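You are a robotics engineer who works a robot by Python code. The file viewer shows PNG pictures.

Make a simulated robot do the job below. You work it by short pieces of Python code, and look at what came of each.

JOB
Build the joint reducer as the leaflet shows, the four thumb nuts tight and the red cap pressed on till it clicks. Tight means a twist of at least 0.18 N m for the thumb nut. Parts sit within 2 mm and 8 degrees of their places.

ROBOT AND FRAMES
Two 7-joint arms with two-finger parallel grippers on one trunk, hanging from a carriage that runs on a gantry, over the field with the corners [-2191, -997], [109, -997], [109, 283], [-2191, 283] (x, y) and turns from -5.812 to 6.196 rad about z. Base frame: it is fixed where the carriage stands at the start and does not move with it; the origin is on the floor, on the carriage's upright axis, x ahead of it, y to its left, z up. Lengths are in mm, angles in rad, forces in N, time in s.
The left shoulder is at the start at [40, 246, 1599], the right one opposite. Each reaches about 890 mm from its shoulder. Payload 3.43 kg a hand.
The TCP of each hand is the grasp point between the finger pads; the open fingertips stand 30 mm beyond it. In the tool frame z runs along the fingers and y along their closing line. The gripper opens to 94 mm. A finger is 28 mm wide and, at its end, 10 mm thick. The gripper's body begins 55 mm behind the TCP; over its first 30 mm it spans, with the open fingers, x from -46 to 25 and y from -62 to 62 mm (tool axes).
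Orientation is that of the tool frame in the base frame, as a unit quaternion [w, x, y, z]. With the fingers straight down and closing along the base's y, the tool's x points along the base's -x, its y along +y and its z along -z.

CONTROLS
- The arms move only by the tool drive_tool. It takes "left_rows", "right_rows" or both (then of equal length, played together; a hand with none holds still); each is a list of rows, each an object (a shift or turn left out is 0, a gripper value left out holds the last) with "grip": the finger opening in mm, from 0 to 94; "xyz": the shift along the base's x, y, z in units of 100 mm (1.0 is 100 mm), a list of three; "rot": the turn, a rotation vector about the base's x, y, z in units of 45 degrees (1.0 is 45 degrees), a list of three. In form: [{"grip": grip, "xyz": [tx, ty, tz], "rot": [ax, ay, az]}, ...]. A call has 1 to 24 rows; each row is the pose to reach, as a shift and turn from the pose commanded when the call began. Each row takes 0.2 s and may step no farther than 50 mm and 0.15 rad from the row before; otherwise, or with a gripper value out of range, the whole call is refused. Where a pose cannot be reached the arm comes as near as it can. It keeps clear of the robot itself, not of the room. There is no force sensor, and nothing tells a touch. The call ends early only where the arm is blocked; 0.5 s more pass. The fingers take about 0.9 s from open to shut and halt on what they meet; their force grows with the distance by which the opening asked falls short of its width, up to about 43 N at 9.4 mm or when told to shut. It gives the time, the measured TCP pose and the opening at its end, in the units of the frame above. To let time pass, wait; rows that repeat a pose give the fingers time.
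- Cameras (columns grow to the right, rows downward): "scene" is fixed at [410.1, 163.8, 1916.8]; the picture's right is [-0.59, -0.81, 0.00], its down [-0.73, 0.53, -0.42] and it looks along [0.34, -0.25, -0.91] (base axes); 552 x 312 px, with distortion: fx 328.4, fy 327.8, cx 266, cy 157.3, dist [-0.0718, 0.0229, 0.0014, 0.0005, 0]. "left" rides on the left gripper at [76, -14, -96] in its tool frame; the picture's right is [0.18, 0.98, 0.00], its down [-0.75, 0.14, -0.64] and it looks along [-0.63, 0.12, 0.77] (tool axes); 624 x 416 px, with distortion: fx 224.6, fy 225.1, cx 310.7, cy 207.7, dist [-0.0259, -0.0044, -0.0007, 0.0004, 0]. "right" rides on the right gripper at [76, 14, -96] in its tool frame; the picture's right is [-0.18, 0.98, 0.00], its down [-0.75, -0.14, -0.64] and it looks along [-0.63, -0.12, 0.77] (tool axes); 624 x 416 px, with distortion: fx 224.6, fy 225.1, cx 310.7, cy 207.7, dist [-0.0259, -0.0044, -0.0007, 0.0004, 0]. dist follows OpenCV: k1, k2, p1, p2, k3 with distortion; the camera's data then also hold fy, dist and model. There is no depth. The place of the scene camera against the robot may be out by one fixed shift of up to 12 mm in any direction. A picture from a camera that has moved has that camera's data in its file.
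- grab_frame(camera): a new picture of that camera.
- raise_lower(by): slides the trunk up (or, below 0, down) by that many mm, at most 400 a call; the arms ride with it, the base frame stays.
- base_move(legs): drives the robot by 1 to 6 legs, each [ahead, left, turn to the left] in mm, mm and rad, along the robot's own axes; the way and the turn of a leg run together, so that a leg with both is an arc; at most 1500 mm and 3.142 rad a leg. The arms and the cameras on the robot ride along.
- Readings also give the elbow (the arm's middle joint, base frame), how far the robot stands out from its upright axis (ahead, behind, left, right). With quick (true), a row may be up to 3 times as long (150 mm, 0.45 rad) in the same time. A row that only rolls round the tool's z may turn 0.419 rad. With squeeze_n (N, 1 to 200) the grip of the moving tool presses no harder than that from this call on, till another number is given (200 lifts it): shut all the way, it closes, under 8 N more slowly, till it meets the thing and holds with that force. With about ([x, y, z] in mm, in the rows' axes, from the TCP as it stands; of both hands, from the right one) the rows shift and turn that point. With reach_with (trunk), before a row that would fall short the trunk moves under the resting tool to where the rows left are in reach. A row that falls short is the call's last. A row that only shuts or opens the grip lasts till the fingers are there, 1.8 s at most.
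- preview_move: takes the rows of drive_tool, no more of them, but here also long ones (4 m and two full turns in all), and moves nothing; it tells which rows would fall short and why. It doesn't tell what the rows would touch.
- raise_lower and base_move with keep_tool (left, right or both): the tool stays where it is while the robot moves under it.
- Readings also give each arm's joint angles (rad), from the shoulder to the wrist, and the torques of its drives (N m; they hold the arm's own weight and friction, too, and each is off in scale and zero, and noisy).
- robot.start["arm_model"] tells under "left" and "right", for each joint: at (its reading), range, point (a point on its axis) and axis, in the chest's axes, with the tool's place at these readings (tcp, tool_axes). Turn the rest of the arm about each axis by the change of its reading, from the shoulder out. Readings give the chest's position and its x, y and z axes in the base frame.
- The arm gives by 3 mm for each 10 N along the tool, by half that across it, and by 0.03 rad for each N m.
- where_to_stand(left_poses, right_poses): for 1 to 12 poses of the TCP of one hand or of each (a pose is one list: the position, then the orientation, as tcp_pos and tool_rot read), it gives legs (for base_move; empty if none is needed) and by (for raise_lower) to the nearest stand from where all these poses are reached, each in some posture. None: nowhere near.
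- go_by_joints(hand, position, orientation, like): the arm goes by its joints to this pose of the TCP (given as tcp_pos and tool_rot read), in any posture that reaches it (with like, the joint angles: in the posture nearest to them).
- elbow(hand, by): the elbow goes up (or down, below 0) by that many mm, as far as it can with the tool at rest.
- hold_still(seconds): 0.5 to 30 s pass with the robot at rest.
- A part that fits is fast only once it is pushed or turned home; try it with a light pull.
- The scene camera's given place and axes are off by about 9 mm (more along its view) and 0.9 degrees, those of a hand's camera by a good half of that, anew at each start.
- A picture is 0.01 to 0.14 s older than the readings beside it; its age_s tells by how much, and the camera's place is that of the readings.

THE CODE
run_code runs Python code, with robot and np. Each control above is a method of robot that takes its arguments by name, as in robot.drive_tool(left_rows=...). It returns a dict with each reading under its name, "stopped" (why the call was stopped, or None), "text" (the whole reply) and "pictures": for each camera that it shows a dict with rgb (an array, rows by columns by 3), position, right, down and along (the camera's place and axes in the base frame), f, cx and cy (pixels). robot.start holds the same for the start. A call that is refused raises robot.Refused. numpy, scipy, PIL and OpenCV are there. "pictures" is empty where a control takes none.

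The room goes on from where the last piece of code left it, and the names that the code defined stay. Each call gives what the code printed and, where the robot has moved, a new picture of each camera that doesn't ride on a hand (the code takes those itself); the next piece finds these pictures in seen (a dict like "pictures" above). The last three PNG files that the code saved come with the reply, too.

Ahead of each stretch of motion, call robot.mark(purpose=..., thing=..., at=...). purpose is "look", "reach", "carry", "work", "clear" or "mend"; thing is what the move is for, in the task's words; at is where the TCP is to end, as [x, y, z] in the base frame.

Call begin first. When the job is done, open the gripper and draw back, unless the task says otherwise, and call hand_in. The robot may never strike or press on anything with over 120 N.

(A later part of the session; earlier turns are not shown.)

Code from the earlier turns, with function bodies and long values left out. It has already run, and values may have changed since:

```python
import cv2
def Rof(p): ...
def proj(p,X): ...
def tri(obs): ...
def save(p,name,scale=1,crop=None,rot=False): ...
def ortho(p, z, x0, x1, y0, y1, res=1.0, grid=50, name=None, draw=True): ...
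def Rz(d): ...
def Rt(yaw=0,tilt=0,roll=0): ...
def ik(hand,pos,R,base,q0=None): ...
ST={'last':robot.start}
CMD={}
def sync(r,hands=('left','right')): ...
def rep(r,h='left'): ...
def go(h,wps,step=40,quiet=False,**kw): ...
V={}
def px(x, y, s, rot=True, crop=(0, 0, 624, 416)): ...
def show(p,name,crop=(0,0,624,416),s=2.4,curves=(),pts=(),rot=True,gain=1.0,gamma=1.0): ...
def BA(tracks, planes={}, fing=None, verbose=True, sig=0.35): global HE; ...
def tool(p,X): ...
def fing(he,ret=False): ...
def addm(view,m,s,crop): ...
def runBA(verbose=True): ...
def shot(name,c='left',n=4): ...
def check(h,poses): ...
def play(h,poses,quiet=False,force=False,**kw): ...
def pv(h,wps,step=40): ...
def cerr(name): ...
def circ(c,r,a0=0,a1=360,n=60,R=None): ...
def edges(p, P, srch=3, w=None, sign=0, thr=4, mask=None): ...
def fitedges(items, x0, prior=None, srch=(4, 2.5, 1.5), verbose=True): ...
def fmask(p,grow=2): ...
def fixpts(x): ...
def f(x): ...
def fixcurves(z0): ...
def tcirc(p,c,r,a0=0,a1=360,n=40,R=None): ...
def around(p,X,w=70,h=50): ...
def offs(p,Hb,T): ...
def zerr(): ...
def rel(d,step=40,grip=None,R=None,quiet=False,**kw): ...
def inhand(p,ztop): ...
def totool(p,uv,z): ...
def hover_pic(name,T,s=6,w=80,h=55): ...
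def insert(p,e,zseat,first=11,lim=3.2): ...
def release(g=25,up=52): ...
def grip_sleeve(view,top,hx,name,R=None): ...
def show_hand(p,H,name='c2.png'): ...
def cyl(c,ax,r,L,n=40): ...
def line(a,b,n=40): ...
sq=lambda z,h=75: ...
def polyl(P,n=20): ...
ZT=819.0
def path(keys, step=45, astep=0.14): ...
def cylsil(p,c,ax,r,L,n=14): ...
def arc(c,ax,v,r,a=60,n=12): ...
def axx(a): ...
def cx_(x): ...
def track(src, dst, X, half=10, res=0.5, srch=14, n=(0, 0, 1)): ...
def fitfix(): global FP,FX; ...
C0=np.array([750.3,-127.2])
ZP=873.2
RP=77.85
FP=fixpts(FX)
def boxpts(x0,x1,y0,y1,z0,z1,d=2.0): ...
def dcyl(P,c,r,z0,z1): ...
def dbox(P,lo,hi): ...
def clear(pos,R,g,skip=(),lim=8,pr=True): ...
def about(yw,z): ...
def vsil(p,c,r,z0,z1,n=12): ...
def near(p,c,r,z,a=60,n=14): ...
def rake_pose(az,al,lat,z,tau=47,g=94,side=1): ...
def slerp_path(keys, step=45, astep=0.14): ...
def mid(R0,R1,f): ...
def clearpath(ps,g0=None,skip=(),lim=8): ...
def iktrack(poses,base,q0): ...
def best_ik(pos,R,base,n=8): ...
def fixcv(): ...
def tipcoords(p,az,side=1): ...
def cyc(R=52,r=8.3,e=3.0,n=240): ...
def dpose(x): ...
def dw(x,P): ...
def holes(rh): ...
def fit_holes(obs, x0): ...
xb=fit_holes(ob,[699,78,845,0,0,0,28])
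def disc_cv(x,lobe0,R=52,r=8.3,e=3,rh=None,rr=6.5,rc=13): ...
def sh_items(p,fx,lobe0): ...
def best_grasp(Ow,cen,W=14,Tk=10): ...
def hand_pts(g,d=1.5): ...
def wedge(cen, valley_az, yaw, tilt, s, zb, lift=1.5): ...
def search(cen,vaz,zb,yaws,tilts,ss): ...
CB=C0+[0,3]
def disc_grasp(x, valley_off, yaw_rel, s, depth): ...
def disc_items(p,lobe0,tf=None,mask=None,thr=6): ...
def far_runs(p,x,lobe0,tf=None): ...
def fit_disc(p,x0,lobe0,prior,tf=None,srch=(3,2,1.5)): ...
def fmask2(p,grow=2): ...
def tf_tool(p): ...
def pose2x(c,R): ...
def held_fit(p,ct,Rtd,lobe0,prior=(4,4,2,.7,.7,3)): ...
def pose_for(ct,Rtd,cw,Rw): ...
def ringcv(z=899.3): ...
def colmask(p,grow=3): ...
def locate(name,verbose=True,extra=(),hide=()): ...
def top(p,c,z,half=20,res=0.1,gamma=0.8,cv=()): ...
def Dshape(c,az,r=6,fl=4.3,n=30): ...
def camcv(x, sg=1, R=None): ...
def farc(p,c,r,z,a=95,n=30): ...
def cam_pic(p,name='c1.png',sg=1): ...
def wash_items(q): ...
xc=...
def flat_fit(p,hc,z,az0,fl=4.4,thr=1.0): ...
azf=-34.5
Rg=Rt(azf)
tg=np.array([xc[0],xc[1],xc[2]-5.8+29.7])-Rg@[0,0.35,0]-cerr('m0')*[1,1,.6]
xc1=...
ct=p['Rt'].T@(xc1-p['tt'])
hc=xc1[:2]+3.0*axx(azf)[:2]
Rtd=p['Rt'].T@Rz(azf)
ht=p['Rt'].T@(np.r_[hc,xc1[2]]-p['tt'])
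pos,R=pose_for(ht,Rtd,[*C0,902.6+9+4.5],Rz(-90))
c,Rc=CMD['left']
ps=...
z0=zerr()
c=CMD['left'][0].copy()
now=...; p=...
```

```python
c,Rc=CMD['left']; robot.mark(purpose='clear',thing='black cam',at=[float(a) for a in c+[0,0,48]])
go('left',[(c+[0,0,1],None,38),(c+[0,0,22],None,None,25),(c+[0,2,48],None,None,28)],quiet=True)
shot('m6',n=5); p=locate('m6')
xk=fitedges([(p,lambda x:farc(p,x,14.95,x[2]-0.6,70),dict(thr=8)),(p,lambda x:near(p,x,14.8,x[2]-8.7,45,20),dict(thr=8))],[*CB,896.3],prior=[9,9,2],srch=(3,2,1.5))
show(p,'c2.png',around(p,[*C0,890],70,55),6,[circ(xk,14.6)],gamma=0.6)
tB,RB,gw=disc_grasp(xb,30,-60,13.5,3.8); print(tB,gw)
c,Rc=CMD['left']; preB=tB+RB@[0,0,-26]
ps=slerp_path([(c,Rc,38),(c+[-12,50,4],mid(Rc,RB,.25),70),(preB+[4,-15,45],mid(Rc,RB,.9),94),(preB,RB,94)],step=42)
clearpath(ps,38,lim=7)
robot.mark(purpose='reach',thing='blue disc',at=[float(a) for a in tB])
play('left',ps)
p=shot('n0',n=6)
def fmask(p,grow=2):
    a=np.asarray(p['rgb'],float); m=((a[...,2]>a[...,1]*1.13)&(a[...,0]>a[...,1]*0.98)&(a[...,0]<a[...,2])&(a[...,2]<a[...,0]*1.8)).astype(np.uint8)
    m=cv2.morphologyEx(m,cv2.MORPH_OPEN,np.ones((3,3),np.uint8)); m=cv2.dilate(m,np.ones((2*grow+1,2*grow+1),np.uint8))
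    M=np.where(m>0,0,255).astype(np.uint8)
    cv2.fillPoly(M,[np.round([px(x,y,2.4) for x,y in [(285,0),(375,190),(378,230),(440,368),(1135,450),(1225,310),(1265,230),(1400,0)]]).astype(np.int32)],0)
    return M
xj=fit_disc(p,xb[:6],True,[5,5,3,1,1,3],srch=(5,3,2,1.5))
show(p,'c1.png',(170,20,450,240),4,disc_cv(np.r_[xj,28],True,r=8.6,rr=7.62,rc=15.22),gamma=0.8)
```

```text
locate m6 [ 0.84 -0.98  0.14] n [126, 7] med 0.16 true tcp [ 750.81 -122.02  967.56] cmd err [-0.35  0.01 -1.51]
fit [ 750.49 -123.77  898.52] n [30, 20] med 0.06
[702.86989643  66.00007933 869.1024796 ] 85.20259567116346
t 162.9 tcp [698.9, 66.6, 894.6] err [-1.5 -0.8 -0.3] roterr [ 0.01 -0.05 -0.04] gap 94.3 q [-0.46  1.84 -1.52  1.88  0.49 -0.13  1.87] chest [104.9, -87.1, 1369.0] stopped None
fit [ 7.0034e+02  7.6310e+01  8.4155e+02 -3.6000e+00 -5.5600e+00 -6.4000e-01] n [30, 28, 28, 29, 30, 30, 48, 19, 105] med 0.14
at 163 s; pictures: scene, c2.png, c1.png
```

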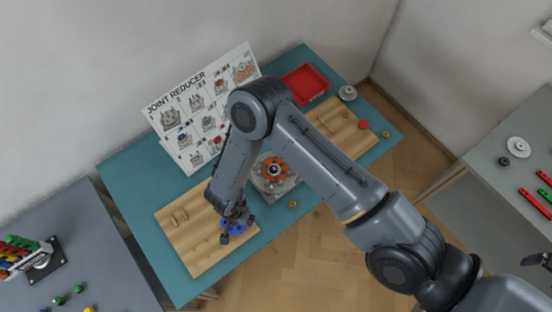

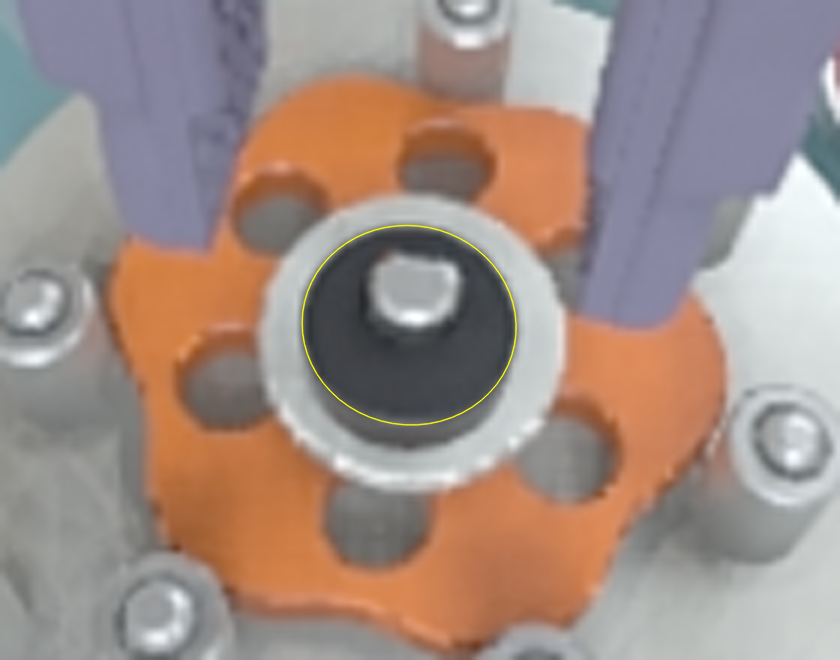

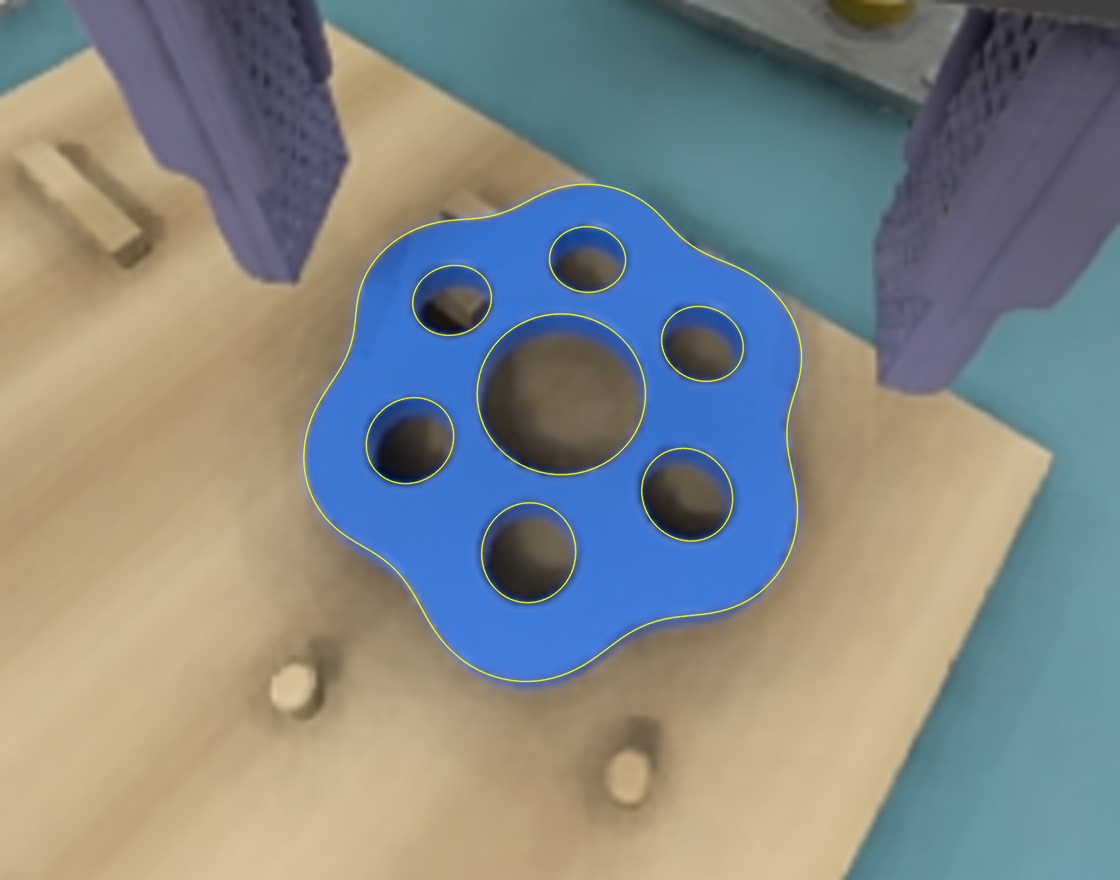

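```python
tB,RB,gw=disc_grasp(np.r_[xj,28],30,-60,13.6,4.0); want=RB.T@(dpose(xj)[0]-tB); dR=p['cmd'][1]@p['Rt'].T
go('left',[(tB-cerr('n0')+RB@[0,0,-12],dR@RB,None,20),(tB-cerr('n0')+RB@[0,0,-1],dR@RB,None,12)])
p=shot('n1',n=4); xj1=fit_disc(p,xj,True,[5,5,3,.5,.5,1]); c_,Rd=dpose(xj1); have=p['Rt'].T@(c_-p['tt']); print('disc in tool',np.round(have,2),'want',np.round(want,2))
c,Rc=CMD['left']; d=np.clip(have-want-[0,0.3,0],-3,3)
go('left',[(c+Rc@d,None,None),(None,None,0)])
c,Rc=CMD['left']
robot.mark(purpose='carry',thing='blue disc',at=[750,-138,929])
go('left',[(c+[0,0,14],None,None),(c+[0,-3,45],None,None,32)])
p=shot('n2',n=6); x,ct,Rtd=held_fit(p,want+[0,.3,0],RB.T@dpose(xj)[1],True)
pos,R=pose_for(ct,Rtd,[*CB,916.5],Rz(-30)); print(pos,np.round(R,3))
for dz in (-10,-14,-18): clear(pos+[0,0,dz],R,84,lim=4)
```

```text
t 163.6 tcp [703.6, 67.0, 870.2] err [-1.9  0.2  0.7] roterr [0.15 0.33 0.25] gap 94.3 q [-0.44  1.77 -1.5   1.8   0.46 -0.12  1.87] chest [104.9, -87.0, 1369.0] stopped None
fit [ 6.9889e+02  7.6020e+01  8.3989e+02 -3.6800e+00 -5.6600e+00 -5.5000e-01] n [30, 29, 26, 27, 30, 30, 48, 18, 106] med 0.13
disc in tool [12.76 -1.27 28.68] want [13.6  0.  26. ]
t 164.9 tcp [704.8, 65.7, 867.4] err [-0.   0.6  0.5] roterr [0.1  0.23 0.25] gap 84.0 q [-0.44  1.76 -1.5   1.8   0.45 -0.12  1.87] chest [104.9, -87.0, 1369.0] stopped None
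t 165.8 tcp [702.7, 61.9, 913.2] err [-2.1 -0.2  1.3] roterr [0.1  0.23 0.25] gap 84.0 q [-0.45  1.89 -1.54  1.91  0.5  -0.1   1.88] chest [104.8, -87.0, 1368.9] stopped None
fit [ 6.9819e+02  7.3610e+01  8.8648e+02 -3.6700e+00 -5.6200e+00 -1.0000e-02] n [29, 28, 26, 27, 30, 30, 44, 17, 102] med 0.14
in tool [14.29  0.12 25.56] normal [ 0.006 -0.003 -1.   ]
[ 750.16809487 -138.63827339  941.97187022] [[ 0.006  1.    -0.003]
 [ 1.    -0.006  0.006]
 [ 0.006 -0.003 -1.   ]]
[ 750.2 -138.6  932. ] 84 [(1.8, 'f+', 'pin1'), (2.0, 'f-', 'pin6'), (2.2, 'f+', 'pin2'), (2.3, 'f-', 'pin5')]
[ 750.2 -138.6  928. ] 84 [(-1.1, 'f+', 'pin1'), (-0.4, 'f-', 'pin6'), (0.5, 'f-', 'pin5'), (1.1, 'f+', 'pin2')]
[ 750.2 -138.6  924. ] 84 [(-1.1, 'f+', 'pin1'), (-0.5, 'f-', 'pin6'), (0.5, 'f-', 'pin5'), (1.1, 'f+', 'pin2')]
at 166 s; pictures: scene
```

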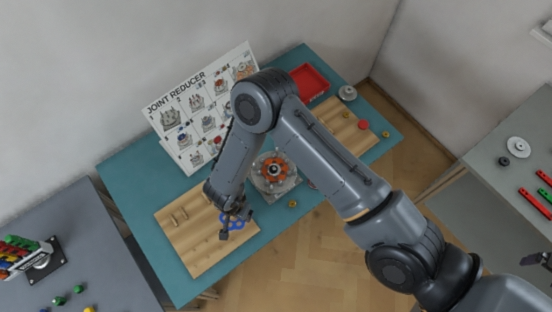

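```python
c,Rc=CMD['left']
ps=slerp_path([(c,Rc,None),(c+[10,-35,50],mid(Rc,R,.4),None),(pos+[-14,60,32],R,None),(pos+[-1,3,26],R,None),(pos+[0,-2,0.5],R,None)],step=42)
clearpath(ps,84,lim=7)
play('left',ps)
shot('n3',n=6); p=locate('n3'); x,ct,Rtd=held_fit(p,ct,Rtd,True); print('to go',CB-x[:2])
show(p,'c1.png',(170,20,450,240),4,[circ([*C0,ZP],RP,n=200)]+[circ(FP['s%d'%i],3) for i in range(4)]+ringcv(),gamma=0.9)
```

```text
t 167.7 tcp [751.6, -141.4, 943.0] err [ 1.4 -0.8  0.5] roterr [-0.02 -0.17  0.18] gap 84.0 q [-0.67  2.15 -0.82  1.86  0.01  0.15  1.74] chest [104.9, -86.9, 1369.1] stopped None
locate n3 [ 0.2   0.19 -1.15] n [113, 0] med 0.11 true tcp [ 751.17 -140.49  942.31] cmd err [ 1.01  0.15 -0.17]
fit [ 7.5112e+02 -1.2600e+02  9.1688e+02  4.0000e-02 -4.5000e-01 -2.9870e+01] n [30, 27, 25, 25, 25, 28, 49, 18, 98] med 0.19
in tool [14.36 -0.1  25.5 ] normal [ 0.004 -0.008 -1.   ]
to go [-0.81811049  1.80033761]
at 168 s; pictures: scene, c1.png
```

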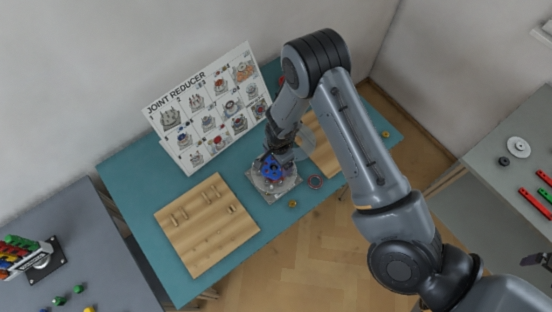

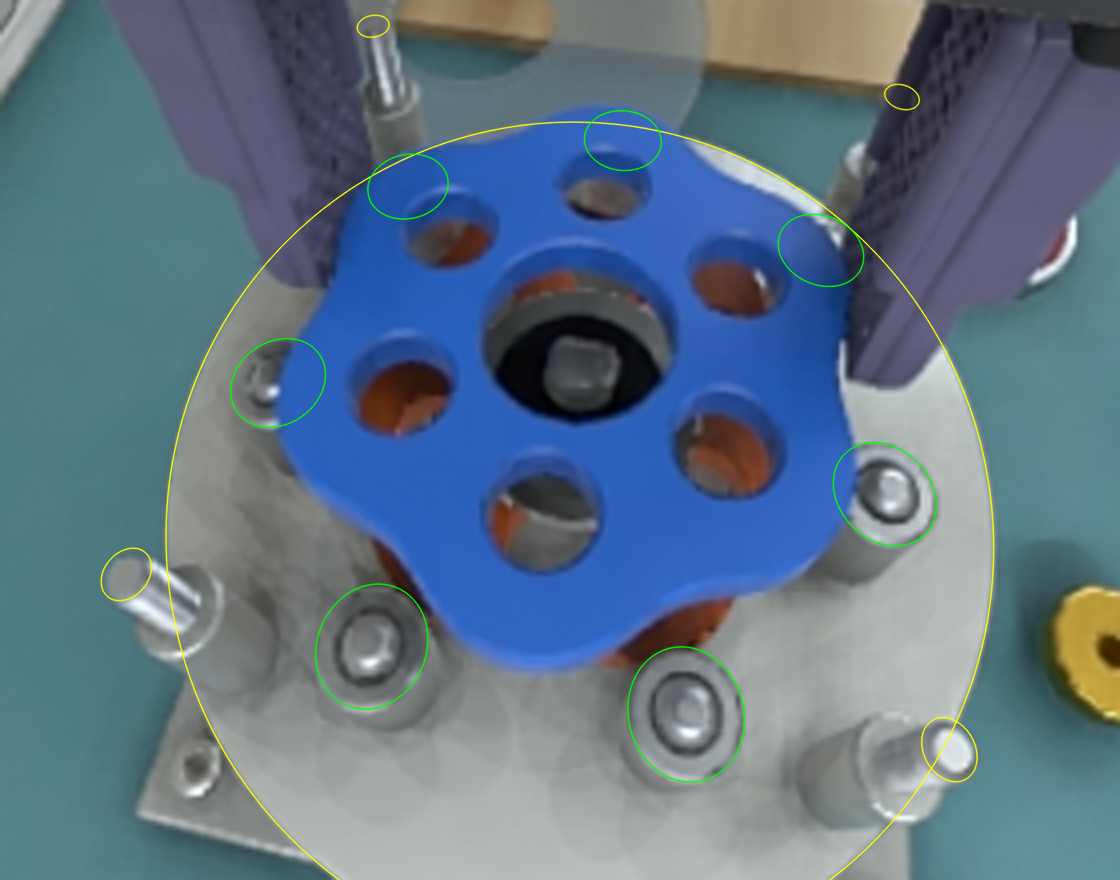

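```python
rel([-0.8,1.5,-6.5],3.5)
shot('n4',n=5); p=locate('n4'); x,ct,Rtd=held_fit(p,ct,Rtd,True); e=CB+[0,-0.3]-x[:2]; print('to go',e)
if np.linalg.norm(e)<1.5:
    z0=zerr(); c=CMD['left'][0].copy(); dz=929.0-p['tt'][2]
    go('left',[(c+[*e*.8,-1],None,None),(c+[*e*.8,dz],None,None,2.2)]); print('dz',zerr()-z0)
    shot('n5',n=5); p=locate('n5'); x,ct2,Rtd2=held_fit(p,ct,Rtd,True,prior=(4,4,2,2,2,3))
show(p,'c1.png',(170,20,450,240),4,ringcv(),gamma=0.9)
```

```text
t 168.4 tcp [751.2, -139.8, 935.4] err [ 1.8 -0.7 -0.6] roterr [-0.1  -0.09  0.18] gap 84.0 q [-0.69  2.13 -0.81  1.86  0.    0.14  1.74] chest [104.9, -86.9, 1369.1] stopped None
locate n4 [ 0.21 -0.64  1.03] n [123, 0] med 0.14 true tcp [ 750.93 -139.52  936.96] cmd err [ 1.56 -0.38  0.99]
fit [ 7.5082e+02 -1.2503e+02  9.1158e+02  4.0000e-02 -3.8000e-01 -2.9800e+01] n [30, 27, 24, 26, 24, 27, 49, 14, 96] med 0.21
in tool [14.38 -0.09 25.44] normal [ 0.003 -0.009 -1.   ]
to go [-0.51705902  0.5347347 ]
t 169.6 tcp [749.0, -138.2, 931.7] err [0.  0.5 3.7] roterr [-0.26 -0.25 -0.14] gap 83.8 q [-0.7   2.11 -0.8   1.85 -0.    0.13  1.72] chest [105.2, -87.0, 1369.4] stopped None
dz 4.26391077590381
locate n5 [ 0.51 -0.32 -1.74] n [149, 0] med 0.15 true tcp [ 750.01 -138.28  930.73] cmd err [1.05 0.43 2.73]
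fit [ 7.5004e+02 -1.2390e+02  9.0527e+02 -2.4000e-01 -5.1000e-01 -3.0030e+01] n [30, 27, 27, 26, 24, 26, 50, 17, 95] med 0.18
in tool [14.37 -0.07 25.48] normal [ 0.005 -0.009 -1.   ]
at 170 s; pictures: scene, c1.png
```

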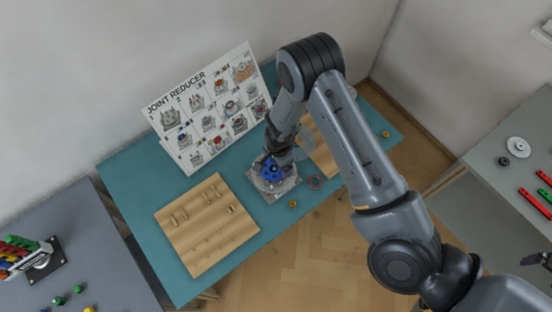

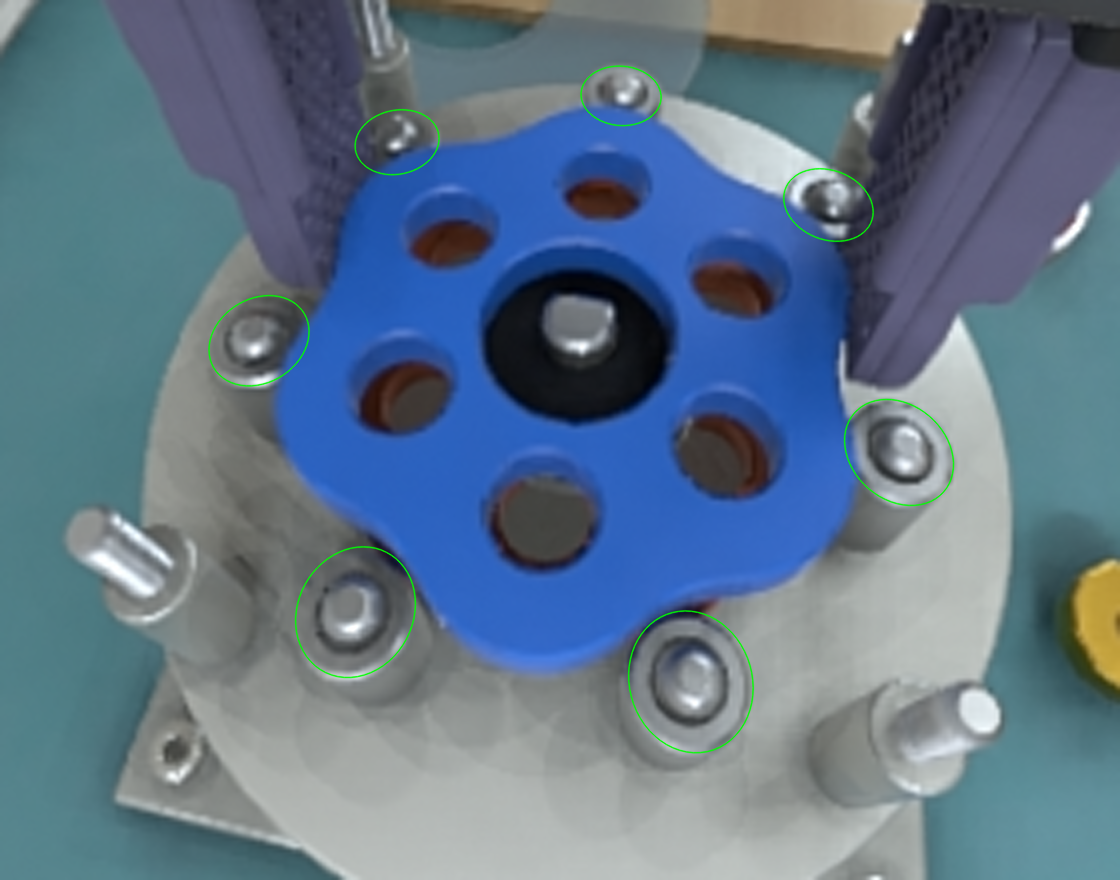

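```python
rel([0.2,-0.1,-2.2])
c=CMD['left'][0].copy()
robot.mark(purpose='clear',thing='blue disc',at=[float(a) for a in c+[0,0,25]])
go('left',[(c,None,90),(c+[0,0,25],None,None,14)])
shot('n6',n=6); p=locate('n6'); x=fit_disc(p,[*CB,897.5,0,0,-30],True,(4,4,4,2,2,4),srch=(4,2.5,1.5))
show(p,'c1.png',(190,20,440,220),5,disc_cv(np.r_[x,28],True,r=8.6,rr=7.62,rc=15.22)[1:7],gamma=0.7)
```

```text
t 170.1 tcp [749.1, -138.2, 931.6] err [-0.1  0.6  5.8] roterr [-0.42 -0.25 -0.14] gap 83.8 q [-0.69  2.11 -0.8   1.85 -0.    0.13  1.72] chest [103.6, -86.3, 1369.1] stopped None
t 171.6 tcp [750.2, -140.0, 951.2] err [ 1.  -1.2  0.4] roterr [ 0.39 -0.09  0.02] gap 89.5 q [-0.64  2.17 -0.85  1.88 -0.    0.16  1.74] chest [103.9, -87.4, 1368.9] stopped None
locate n6 [ 0.19  0.2  -0.48] n [153, 0] med 0.13 true tcp [ 749.62 -139.35  950.98] cmd err [ 0.46 -0.54  0.17]
fit [ 7.5015e+02 -1.2356e+02  8.9796e+02 -3.2000e-01 -1.0000e-01 -3.0250e+01] n [28, 26, 24, 26, 27, 30, 50, 18, 95] med 0.16
at 172 s; pictures: scene, c1.png
```

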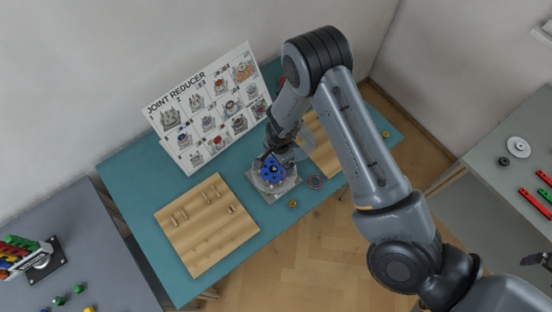

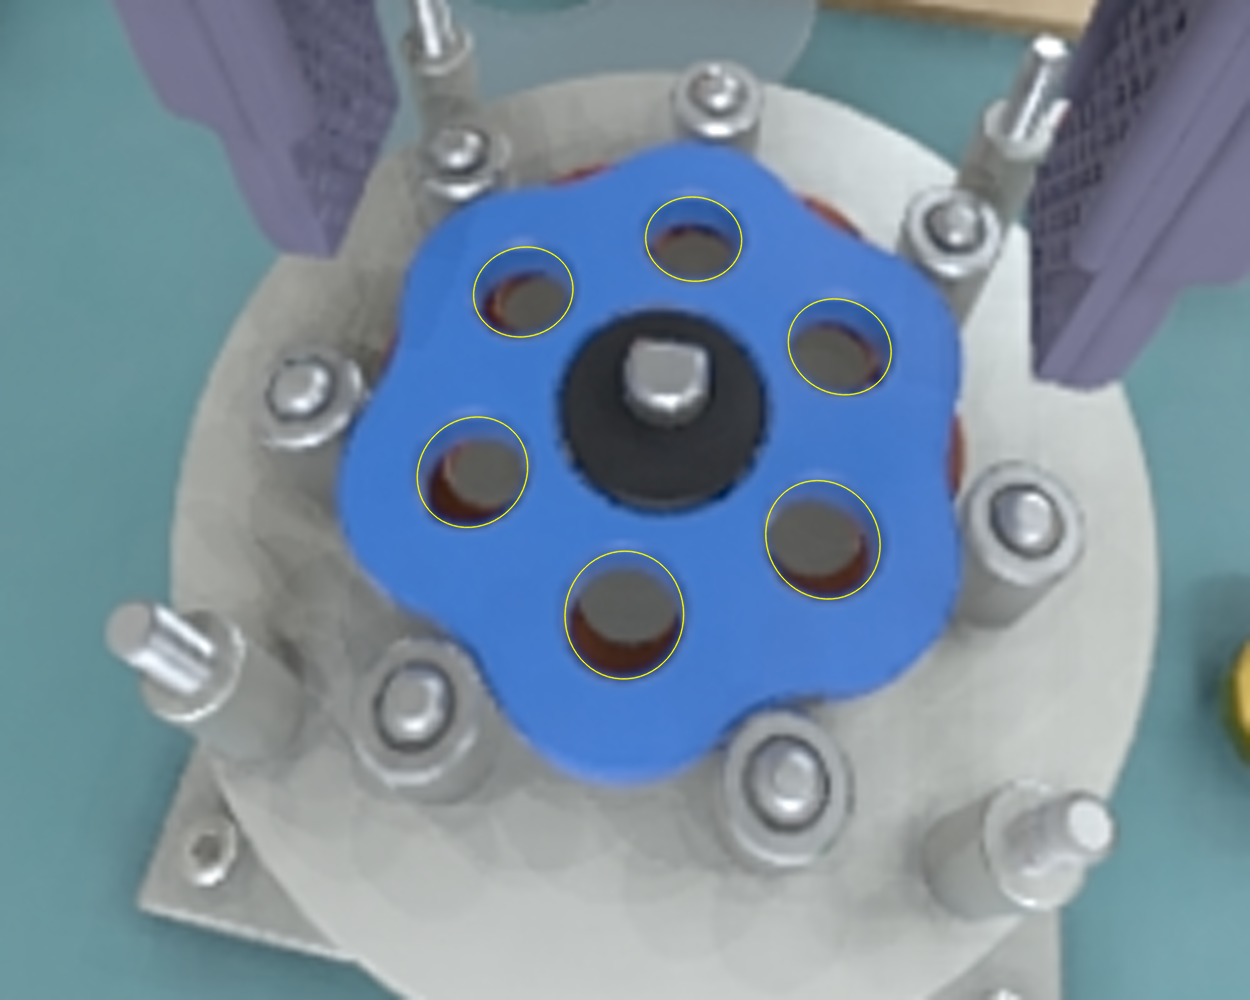

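```python
xB=x.copy()
RPt={'hub':(845,-565,870),'nutC':(785,-500,842),'nutD':(635,-565,834),'cap':(715,-520,838),'brg':(648,-228,829),'cov':(815,-275,832)}
def sheet(views,X,w=30,h=24,s=6,name='c1.png',cv=None,gamma=0.85):
    ims=[]; cr=[]
    for k in views:
        p=V[k]; H_,W_=p['rgb'].shape[:2]; u,v=proj(p,X); u=int(np.clip(u,w,W_-w)); v=int(np.clip(v,h,H_-h)); c=(u-w,v-h,u+w,v+h); cr.append(c)
        ims.append(show(p,None,c,s,cv or [],pts=[] if cv else [X],rot=(k!='S0'),gamma=gamma))
    if name: save(np.hstack(ims),name)
    return dict(zip(views,cr)),np.hstack(ims)
crH,_=sheet(['S0','b0','f0','g5','g2'],RPt['hub'],26,24,6); print(crH)
ortho(V['S0'],830,560,940,-640,-160,0.4,50,'c2.png')
```

```text
{'S0': (322, 67, 374, 115), 'b0': (0, 218, 52, 266), 'f0': (0, 329, 52, 377), 'g5': (419, 185, 471, 233), 'g2': (369, 190, 421, 238)}
at 172 s; pictures: c1.png, c2.png
```

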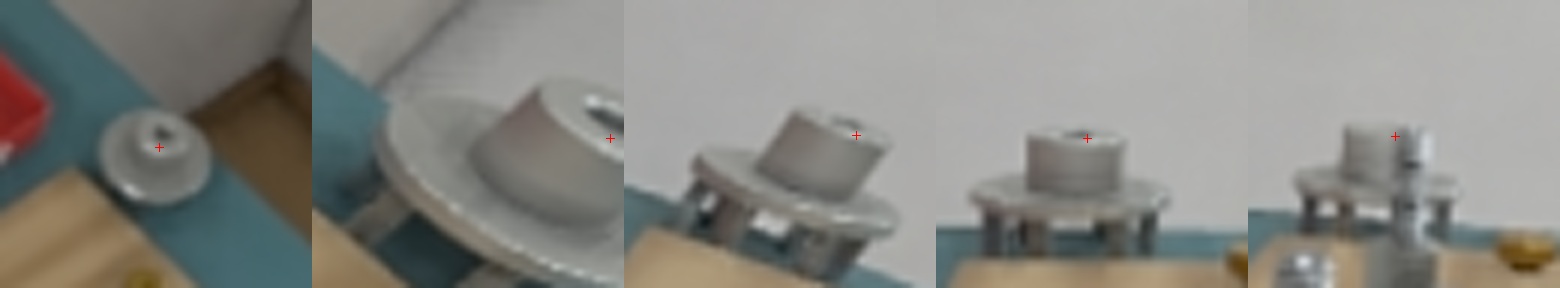

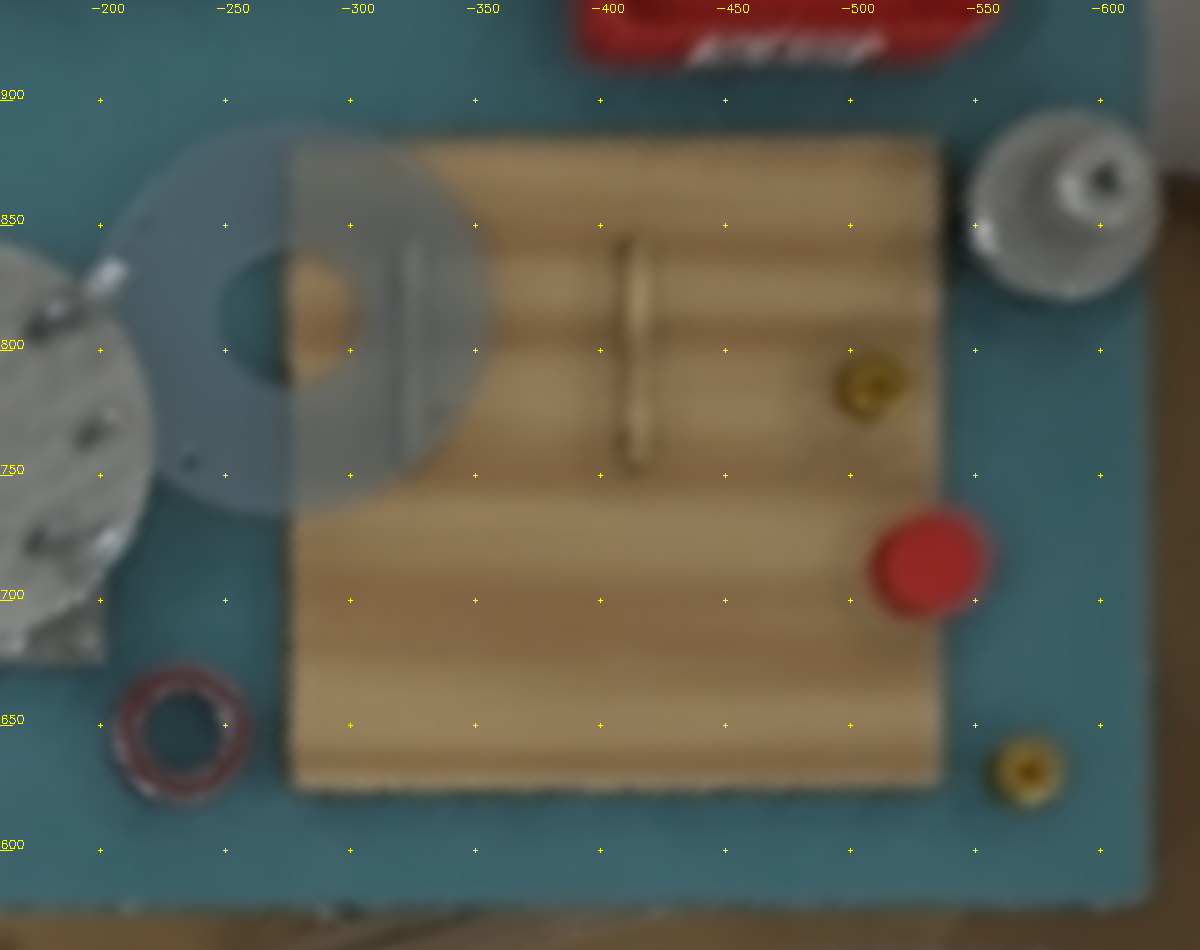

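```python
hubtop,res=tri([(V['S0'],*px(161,134,6,False,crH['S0'])),(V['f0'],*px(221,123,6,True,crH['f0'])),(V['g5'],*px(140,133,6,True,crH['g5']))]); print(hubtop,res)
g5=V['g5']; D=np.linalg.norm(hubtop-g5['position']); ax_=(hubtop-g5['position'])@Rof(g5)[2]; sc=ax_/224.6/6
print('mm per px',sc,'boss dia',(1126-1028)*sc,'flange dia',(1170-968)*sc,'boss h',(192-135)*sc)
qn=np.array(ST['last']['left_joint angles'])
for base in [(106,-85,-100,1369),(106,-200,-80,1369),(106,-160,-90,1369),(106,-230,-78,1340)]:
    print(base,'shoulder',np.round(np.array(base[:2])+Rz(base[2])[:2,:2]@[40,246]),'right hand',np.round(np.array(base[:2])+Rz(base[2])[:2,:2]@[463,-226]))
    for t in [(hubtop[0],hubtop[1],895),(hubtop[0],hubtop[1],960),(750,-127,990),(700,-80,950),(633,-116,855)]:
        e,q=ik('left',t,Rt(-90),base,qn); print('   ',np.round(t),round(e,1),np.round(q,2))
```

```text
[ 850.33075157 -572.14941459  871.27931096] [array([0.1, 0.2]), array([ 0., -0.]), array([0.5, 0.2])]
mm per px 0.40591911612147635 boss dia 39.780073379904685 flange dia 81.99566145653823 boss h 23.137389618924153
(106, -85, -100, 1369) shoulder [ 341. -167.] right hand [-197. -502.]
    [ 850. -572.  895.] 70.6 [-1.1   1.88 -0.08  1.1  -0.29  0.44  1.9 ]
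    [ 850. -572.  960.] 35.5 [-1.1   1.98 -0.16  1.   -0.28  0.64  1.97]
    [ 750 -127  990] 0.0 [-0.62  2.02 -1.65  1.89  0.7   0.12  1.8 ]
    [700 -80 950] 0.0 [-0.83  1.88 -1.53  1.95  0.8  -0.06  1.7 ]
    [ 633 -116  855] 0.0 [-0.86  1.71 -1.16  1.96  0.47 -0.26  1.68]
(106, -200, -80, 1369) shoulder [ 355. -197.] right hand [ -36. -695.]
    [ 850. -572.  895.] 87.7 [-1.1   2.18 -0.03  1.34 -0.24  0.33  1.92]
    [ 850. -572.  960.] 45.9 [-1.1   2.27 -0.07  1.24 -0.26  0.51  1.97]
    [ 750 -127  990] 0.0 [-0.56  2.18 -1.38  1.95  0.41  0.16  1.58]
    [700 -80 950] 0.0 [-0.69  2.04 -1.39  1.99  0.53 -0.    1.49]
    [ 633 -116  855] 0.0 [-0.79  1.8  -1.03  1.99  0.27 -0.24  1.45]
(106, -160, -90, 1369) shoulder [ 352. -200.] right hand [-120. -623.]
    [ 850. -572.  895.] 69.0 [-1.1   2.01 -0.05  1.23 -0.29  0.38  1.88]
    [ 850. -572.  960.] 30.5 [-1.1   2.11 -0.11  1.13 -0.3   0.58  1.94]
    [ 750 -127  990] 0.0 [-0.59  2.09 -1.57  1.92  0.6   0.14  1.66]
    [700 -80 950] 0.0 [-0.78  1.93 -1.5   1.96  0.72 -0.04  1.57]
    [ 633 -116  855] 0.0 [-0.84  1.74 -1.13  1.97  0.42 -0.25  1.54]
(106, -230, -78, 1340) shoulder [ 355. -218.] right hand [ -19. -730.]
    [ 850. -572.  895.] 62.1 [-1.1   2.23 -0.04  1.32 -0.26  0.4   1.92]
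    [ 850. -572.  960.] 22.8 [-1.1   2.32 -0.09  1.2  -0.27  0.61  1.96]
    [ 750 -127  990] 0.0 [-0.51  2.24 -1.46  1.97  0.44  0.21  1.53]
    [700 -80 950] 0.0 [-0.65  2.1  -1.49  2.02  0.58  0.05  1.44]
    [ 633 -116  855] 0.0 [-0.79  1.88 -1.13  2.04  0.38 -0.22  1.42]
at 172 s; pictures: none, as the robot has not moved
```

```python
p=shot('r1','right',3); save(p,'c1.png',2,rot=True); print(ST['last']['right_tcp_pos'])
for base in [(106,-230,-90,1369),(106,-230,-90,1440)]:
    for t in [(850,-572,895),(850,-572,960),(750,-127,990),(700,-80,950),(633,-116,855),(632,-570,855)]:
        print(base[3],t,[(float(m),q.tolist()) for m,q in best_ik(t,Rt(-90),base,5)[:2]])
```

```text
[-21.4, -585.7, 884.1]
1369 (850, -572, 895) [(0.51, [0.5, 0.54, 0.83, 0.8, 0.83, -1.5, -1.78]), (0.45, [1.03, 1.22, -1.67, 0.7, -1.01, 0.32, 1.15])]
1369 (850, -572, 960) [(0.32, [1.26, 1.35, -1.76, 0.89, -1.14, 0.25, 1.16]), (0.25, [0.43, 0.6, 1.12, 0.97, -0.96, -1.76, -0.25])]
1369 (750, -127, 990) [(0.59, [-0.41, 1.98, -1.85, 1.85, 0.67, 0.16, 1.55]), (0.54, [2.22, 1.19, 1.58, 1.82, 0.92, 0.07, 1.67])]
1369 (700, -80, 950) [(0.65, [-0.48, 1.8, -1.89, 1.86, 0.79, 0.0, 1.47]), (0.55, [2.19, 1.36, 1.61, 1.85, 0.91, -0.04, 1.53])]
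1369 (633, -116, 855) [(0.62, [-0.41, 1.63, -1.71, 1.89, 0.57, -0.22, 1.42]), (0.22, [0.12, -0.18, 2.11, 1.91, -0.08, -1.69, -2.02])]
1369 (632, -570, 855) [(0.53, [0.72, 1.34, -1.37, 1.56, -0.94, -0.17, 1.72]), (0.32, [0.11, 1.21, -0.52, 1.52, -1.15, -0.34, 1.56])]
1440 (850, -572, 895) [(0.52, [0.36, 0.68, 0.82, 0.56, -0.5, -1.26, -0.52]), (0.39, [0.39, 0.76, 0.68, 0.43, -0.68, -1.15, -0.31])]
1440 (850, -572, 960) [(0.54, [0.52, 0.54, 0.85, 0.77, 0.84, -1.47, -1.8]), (0.46, [1.01, 1.2, -1.67, 0.67, -1.0, 0.33, 1.15])]
1440 (750, -127, 990) [(0.72, [-0.29, 1.82, -1.84, 1.73, 0.56, 0.1, 1.56]), (0.53, [-0.0, 1.85, -2.04, 1.74, 0.45, 0.13, 1.5])]
1440 (700, -80, 950) [(0.68, [-0.47, 1.64, -1.79, 1.71, 0.69, -0.04, 1.51]), (0.24, [-0.02, 0.0, 2.04, 1.75, 0.09, -1.76, -2.13])]
1440 (633, -116, 855) [(0.56, [2.4, 1.7, 1.89, 1.69, 0.43, -0.2, 1.44]), (0.26, [0.01, -0.14, 2.17, 1.63, -0.89, -1.47, -1.28])]
1440 (632, -570, 855) [(0.62, [0.54, 1.18, -1.26, 1.34, -0.85, -0.18, 1.6]), (0.56, [0.03, 0.16, 0.79, 1.35, -0.81, -1.45, 0.01])]
at 172 s; pictures: c1.png
```

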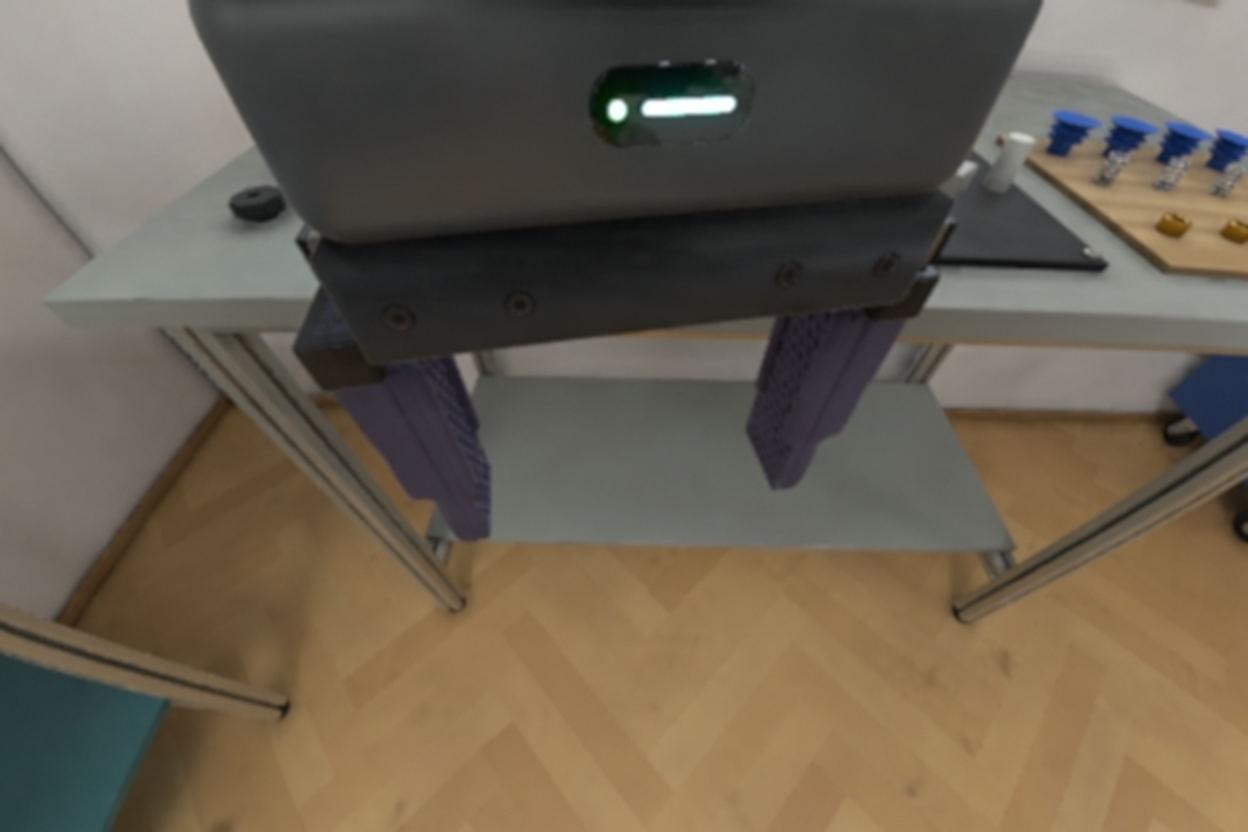

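```python
robot.mark(purpose='reach',thing='output hub',at=[850,-572,888])
c=CMD['left'][0].copy(); go('left',[(c+[10,-5,35],None,70),(c+[30,-20,48],None,56)],quiet=True)
bx,by,h=ST['last']['robot x, y, heading']; d=Rz(-np.degrees(h))@np.array([-1,-222-by,0])
r=robot.base_move(legs=[[float(d[0]),float(d[1]),0],[0,0,float(np.radians(-92)-h)]]); sync(r); rep(r); print(r['robot x, y, heading'],r['right_tcp_pos'])
p=shot('o0',n=6); show(p,'c1.png',gamma=0.85)
c,Rc=CMD['left']; Rg=Rt(-90)
ps=slerp_path([(c,Rc,56),((835,-545,985),mid(Rc,Rg,.9),56),((850,-570,930),Rg,56)],step=45)
print(check('left',ps+[(np.array([850,-572,885.]),Rg,56)]))
```

```text
t 174.9 tcp [742.2, -455.8, 996.8] err [0. 0. 0.] roterr [0. 0. 0.] gap 56.1 q [-0.59  2.27 -0.89  1.84  0.02  0.29  1.78] chest [104.7, -223.9, 1370.5] stopped None
[104.8, -223.0, -1.599] [-137.3, -677.6, 884.7]
True
at 175 s; pictures: scene, c1.png
```

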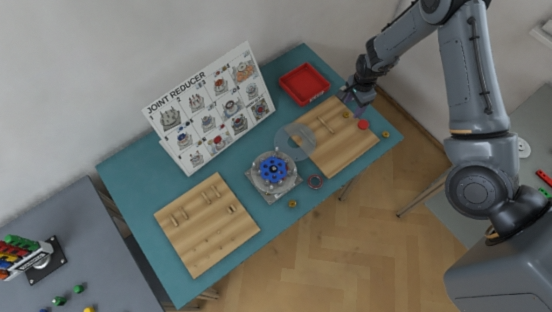

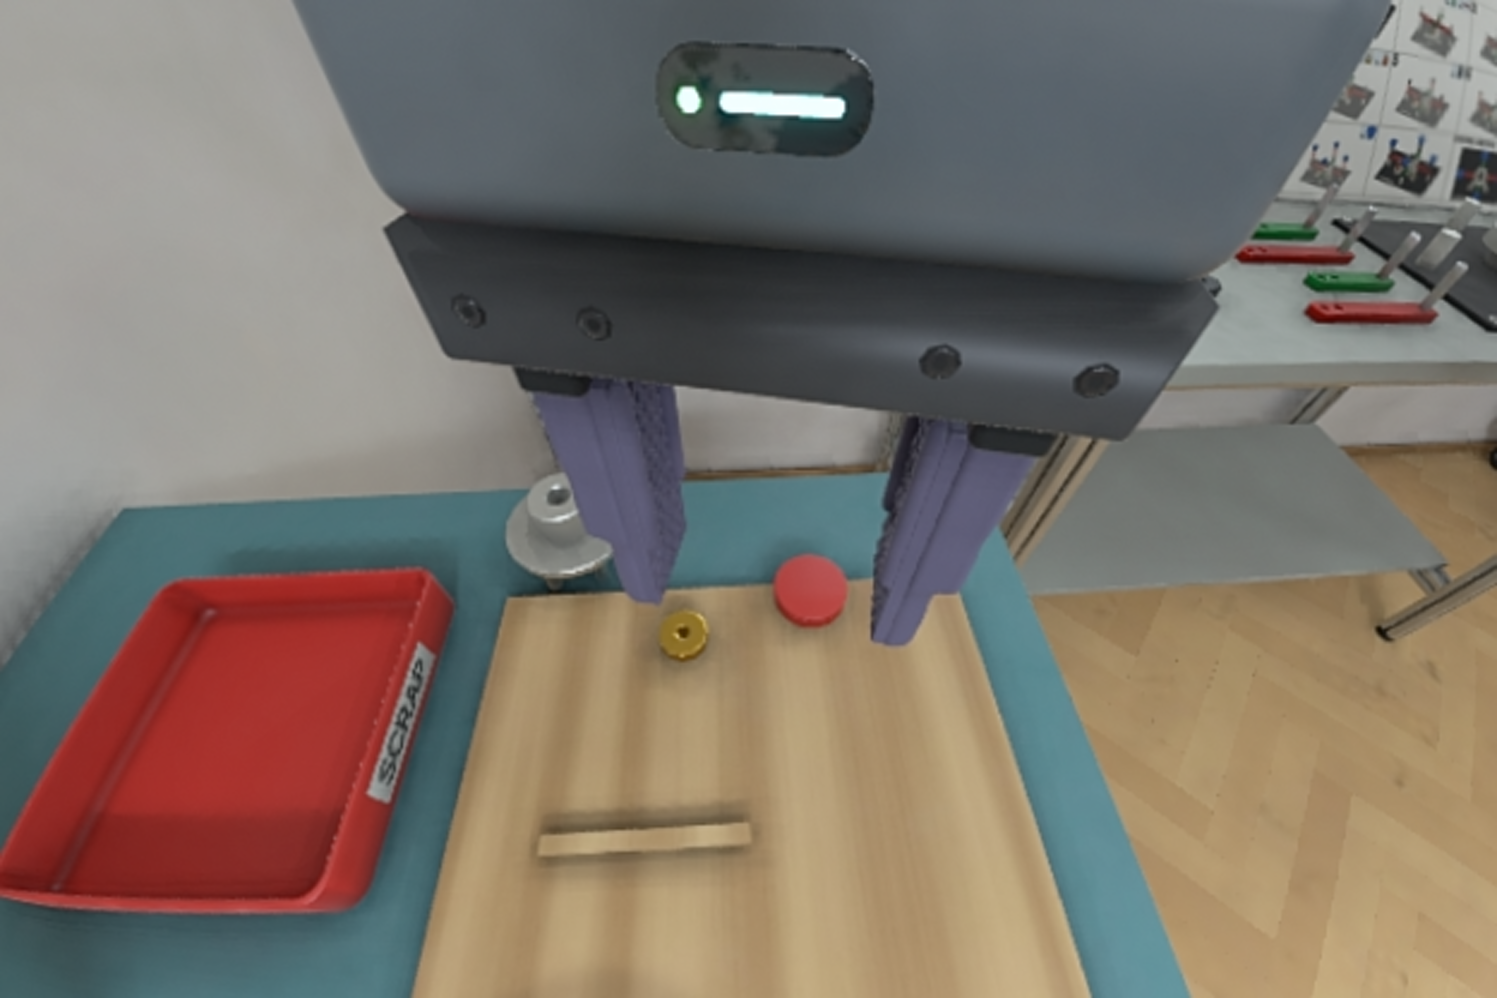

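```python
play('left',ps)
p=shot('o1',n=8); show(p,'c1.png',around(p,[850,-572,850],80,62),8,gamma=0.8,pts=[hubtop]); print(around(p,[850,-572,850],80,62))
```

```text
t 178.9 tcp [851.9, -571.3, 932.0] err [ 1.9 -1.3  2. ] roterr [-0.08  0.24 -0.  ] gap 56.1 q [ 0.86  1.3  -1.26  0.72 -1.19  0.17  1.02] chest [104.9, -223.9, 1370.6] stopped None
(221, 80, 381, 204)
at 179 s; pictures: scene, c1.png
```

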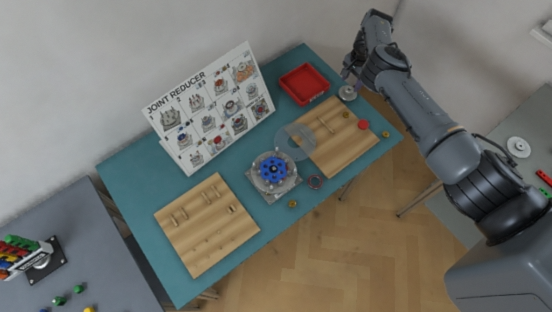

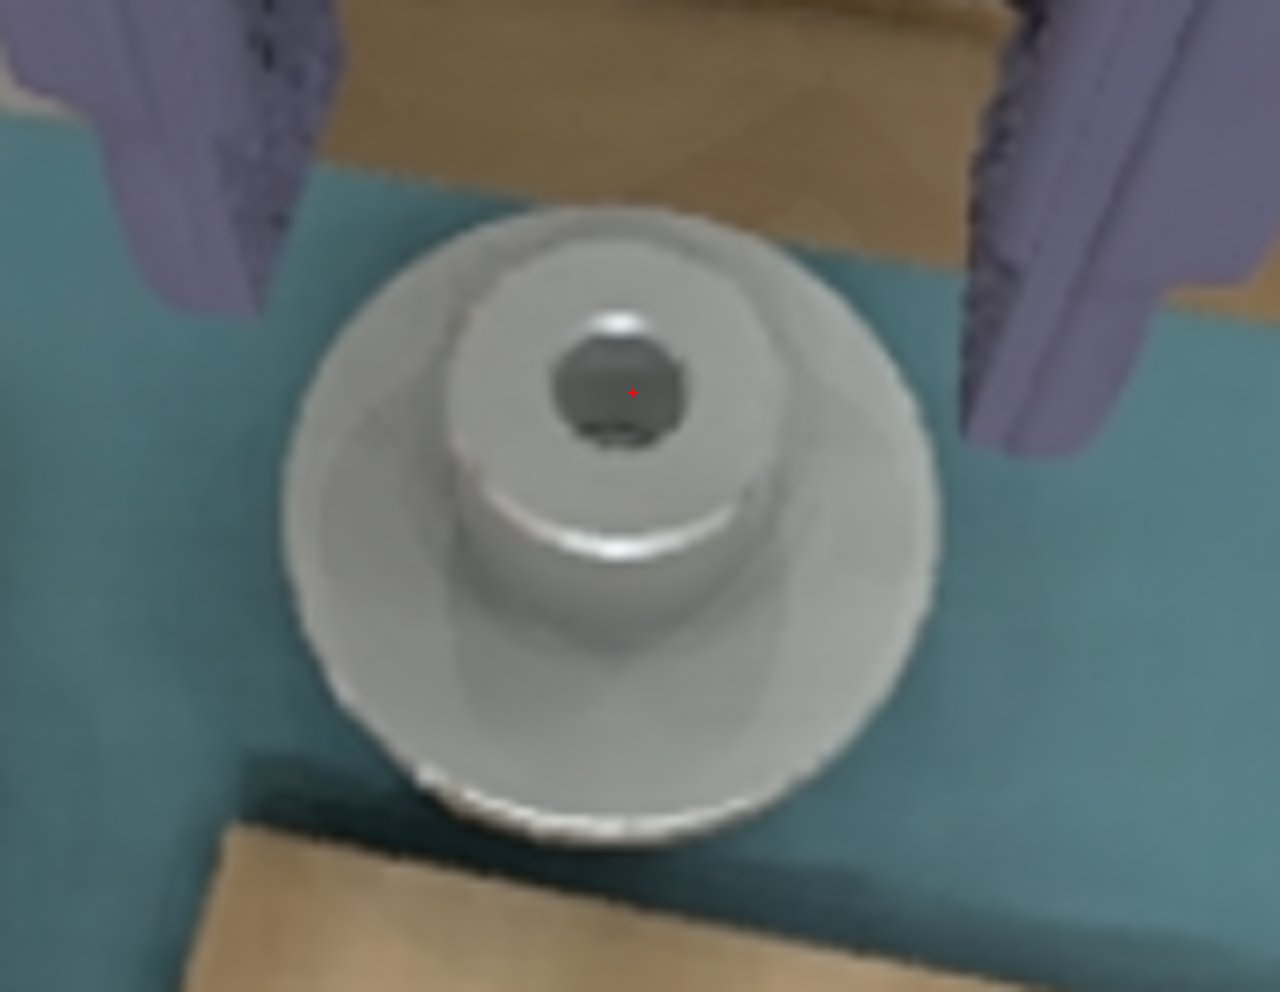

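```python
o0=V['o0']
def hub_items(q,M=None):
    return [(q,lambda x:farc(q,x,x[3],x[2]-.6,80),dict(thr=3,mask=M)),(q,lambda x:circ(x[:3]-np.array([0,0,.4]),x[4],n=24),dict(thr=5,mask=M)),(q,lambda x:farc(q,x,x[5],x[6]-.4,110,40),dict(thr=5,mask=M))]
xh=fitedges(hub_items(p,fmask(p))+hub_items(o0,fmask(o0)),[851.5,-573,871,17.5,7,36,849],srch=(4,2.5,1.5))
def hubcv(x,az=None,rp=4,zt=None):
    cv=[circ(x[:3],x[3]),circ(x[:3],x[4]),circ([x[0],x[1],x[6]],x[5]),circ([x[0],x[1],x[6]],x[3])]
    if az is not None: cv+=[(circ(np.r_[x[:2],ZT]+28*axx(az+60*i),rp,n=16),(255,0,0)) for i in range(6)]
    return cv
crH,_=sheet(['o0','b0','f0','f1','g5'],[xh[0],xh[1],840],30,26,5.2,cv=hubcv(xh),gamma=0.7); print(crH)
show(p,'c2.png',around(p,[850,-572,850],60,55),6,hubcv(xh))
```

```text
fit [ 852.27 -575.66  865.52   17.36    6.78   36.86  842.24] n [30, 24, 40, 15, 10, 12] med 0.18
{'o0': (357, 170, 417, 222), 'b0': (0, 206, 60, 258), 'f0': (0, 316, 60, 368), 'f1': (0, 332, 60, 384), 'g5': (418, 172, 478, 224)}
at 179 s; pictures: c1.png, c2.png
```

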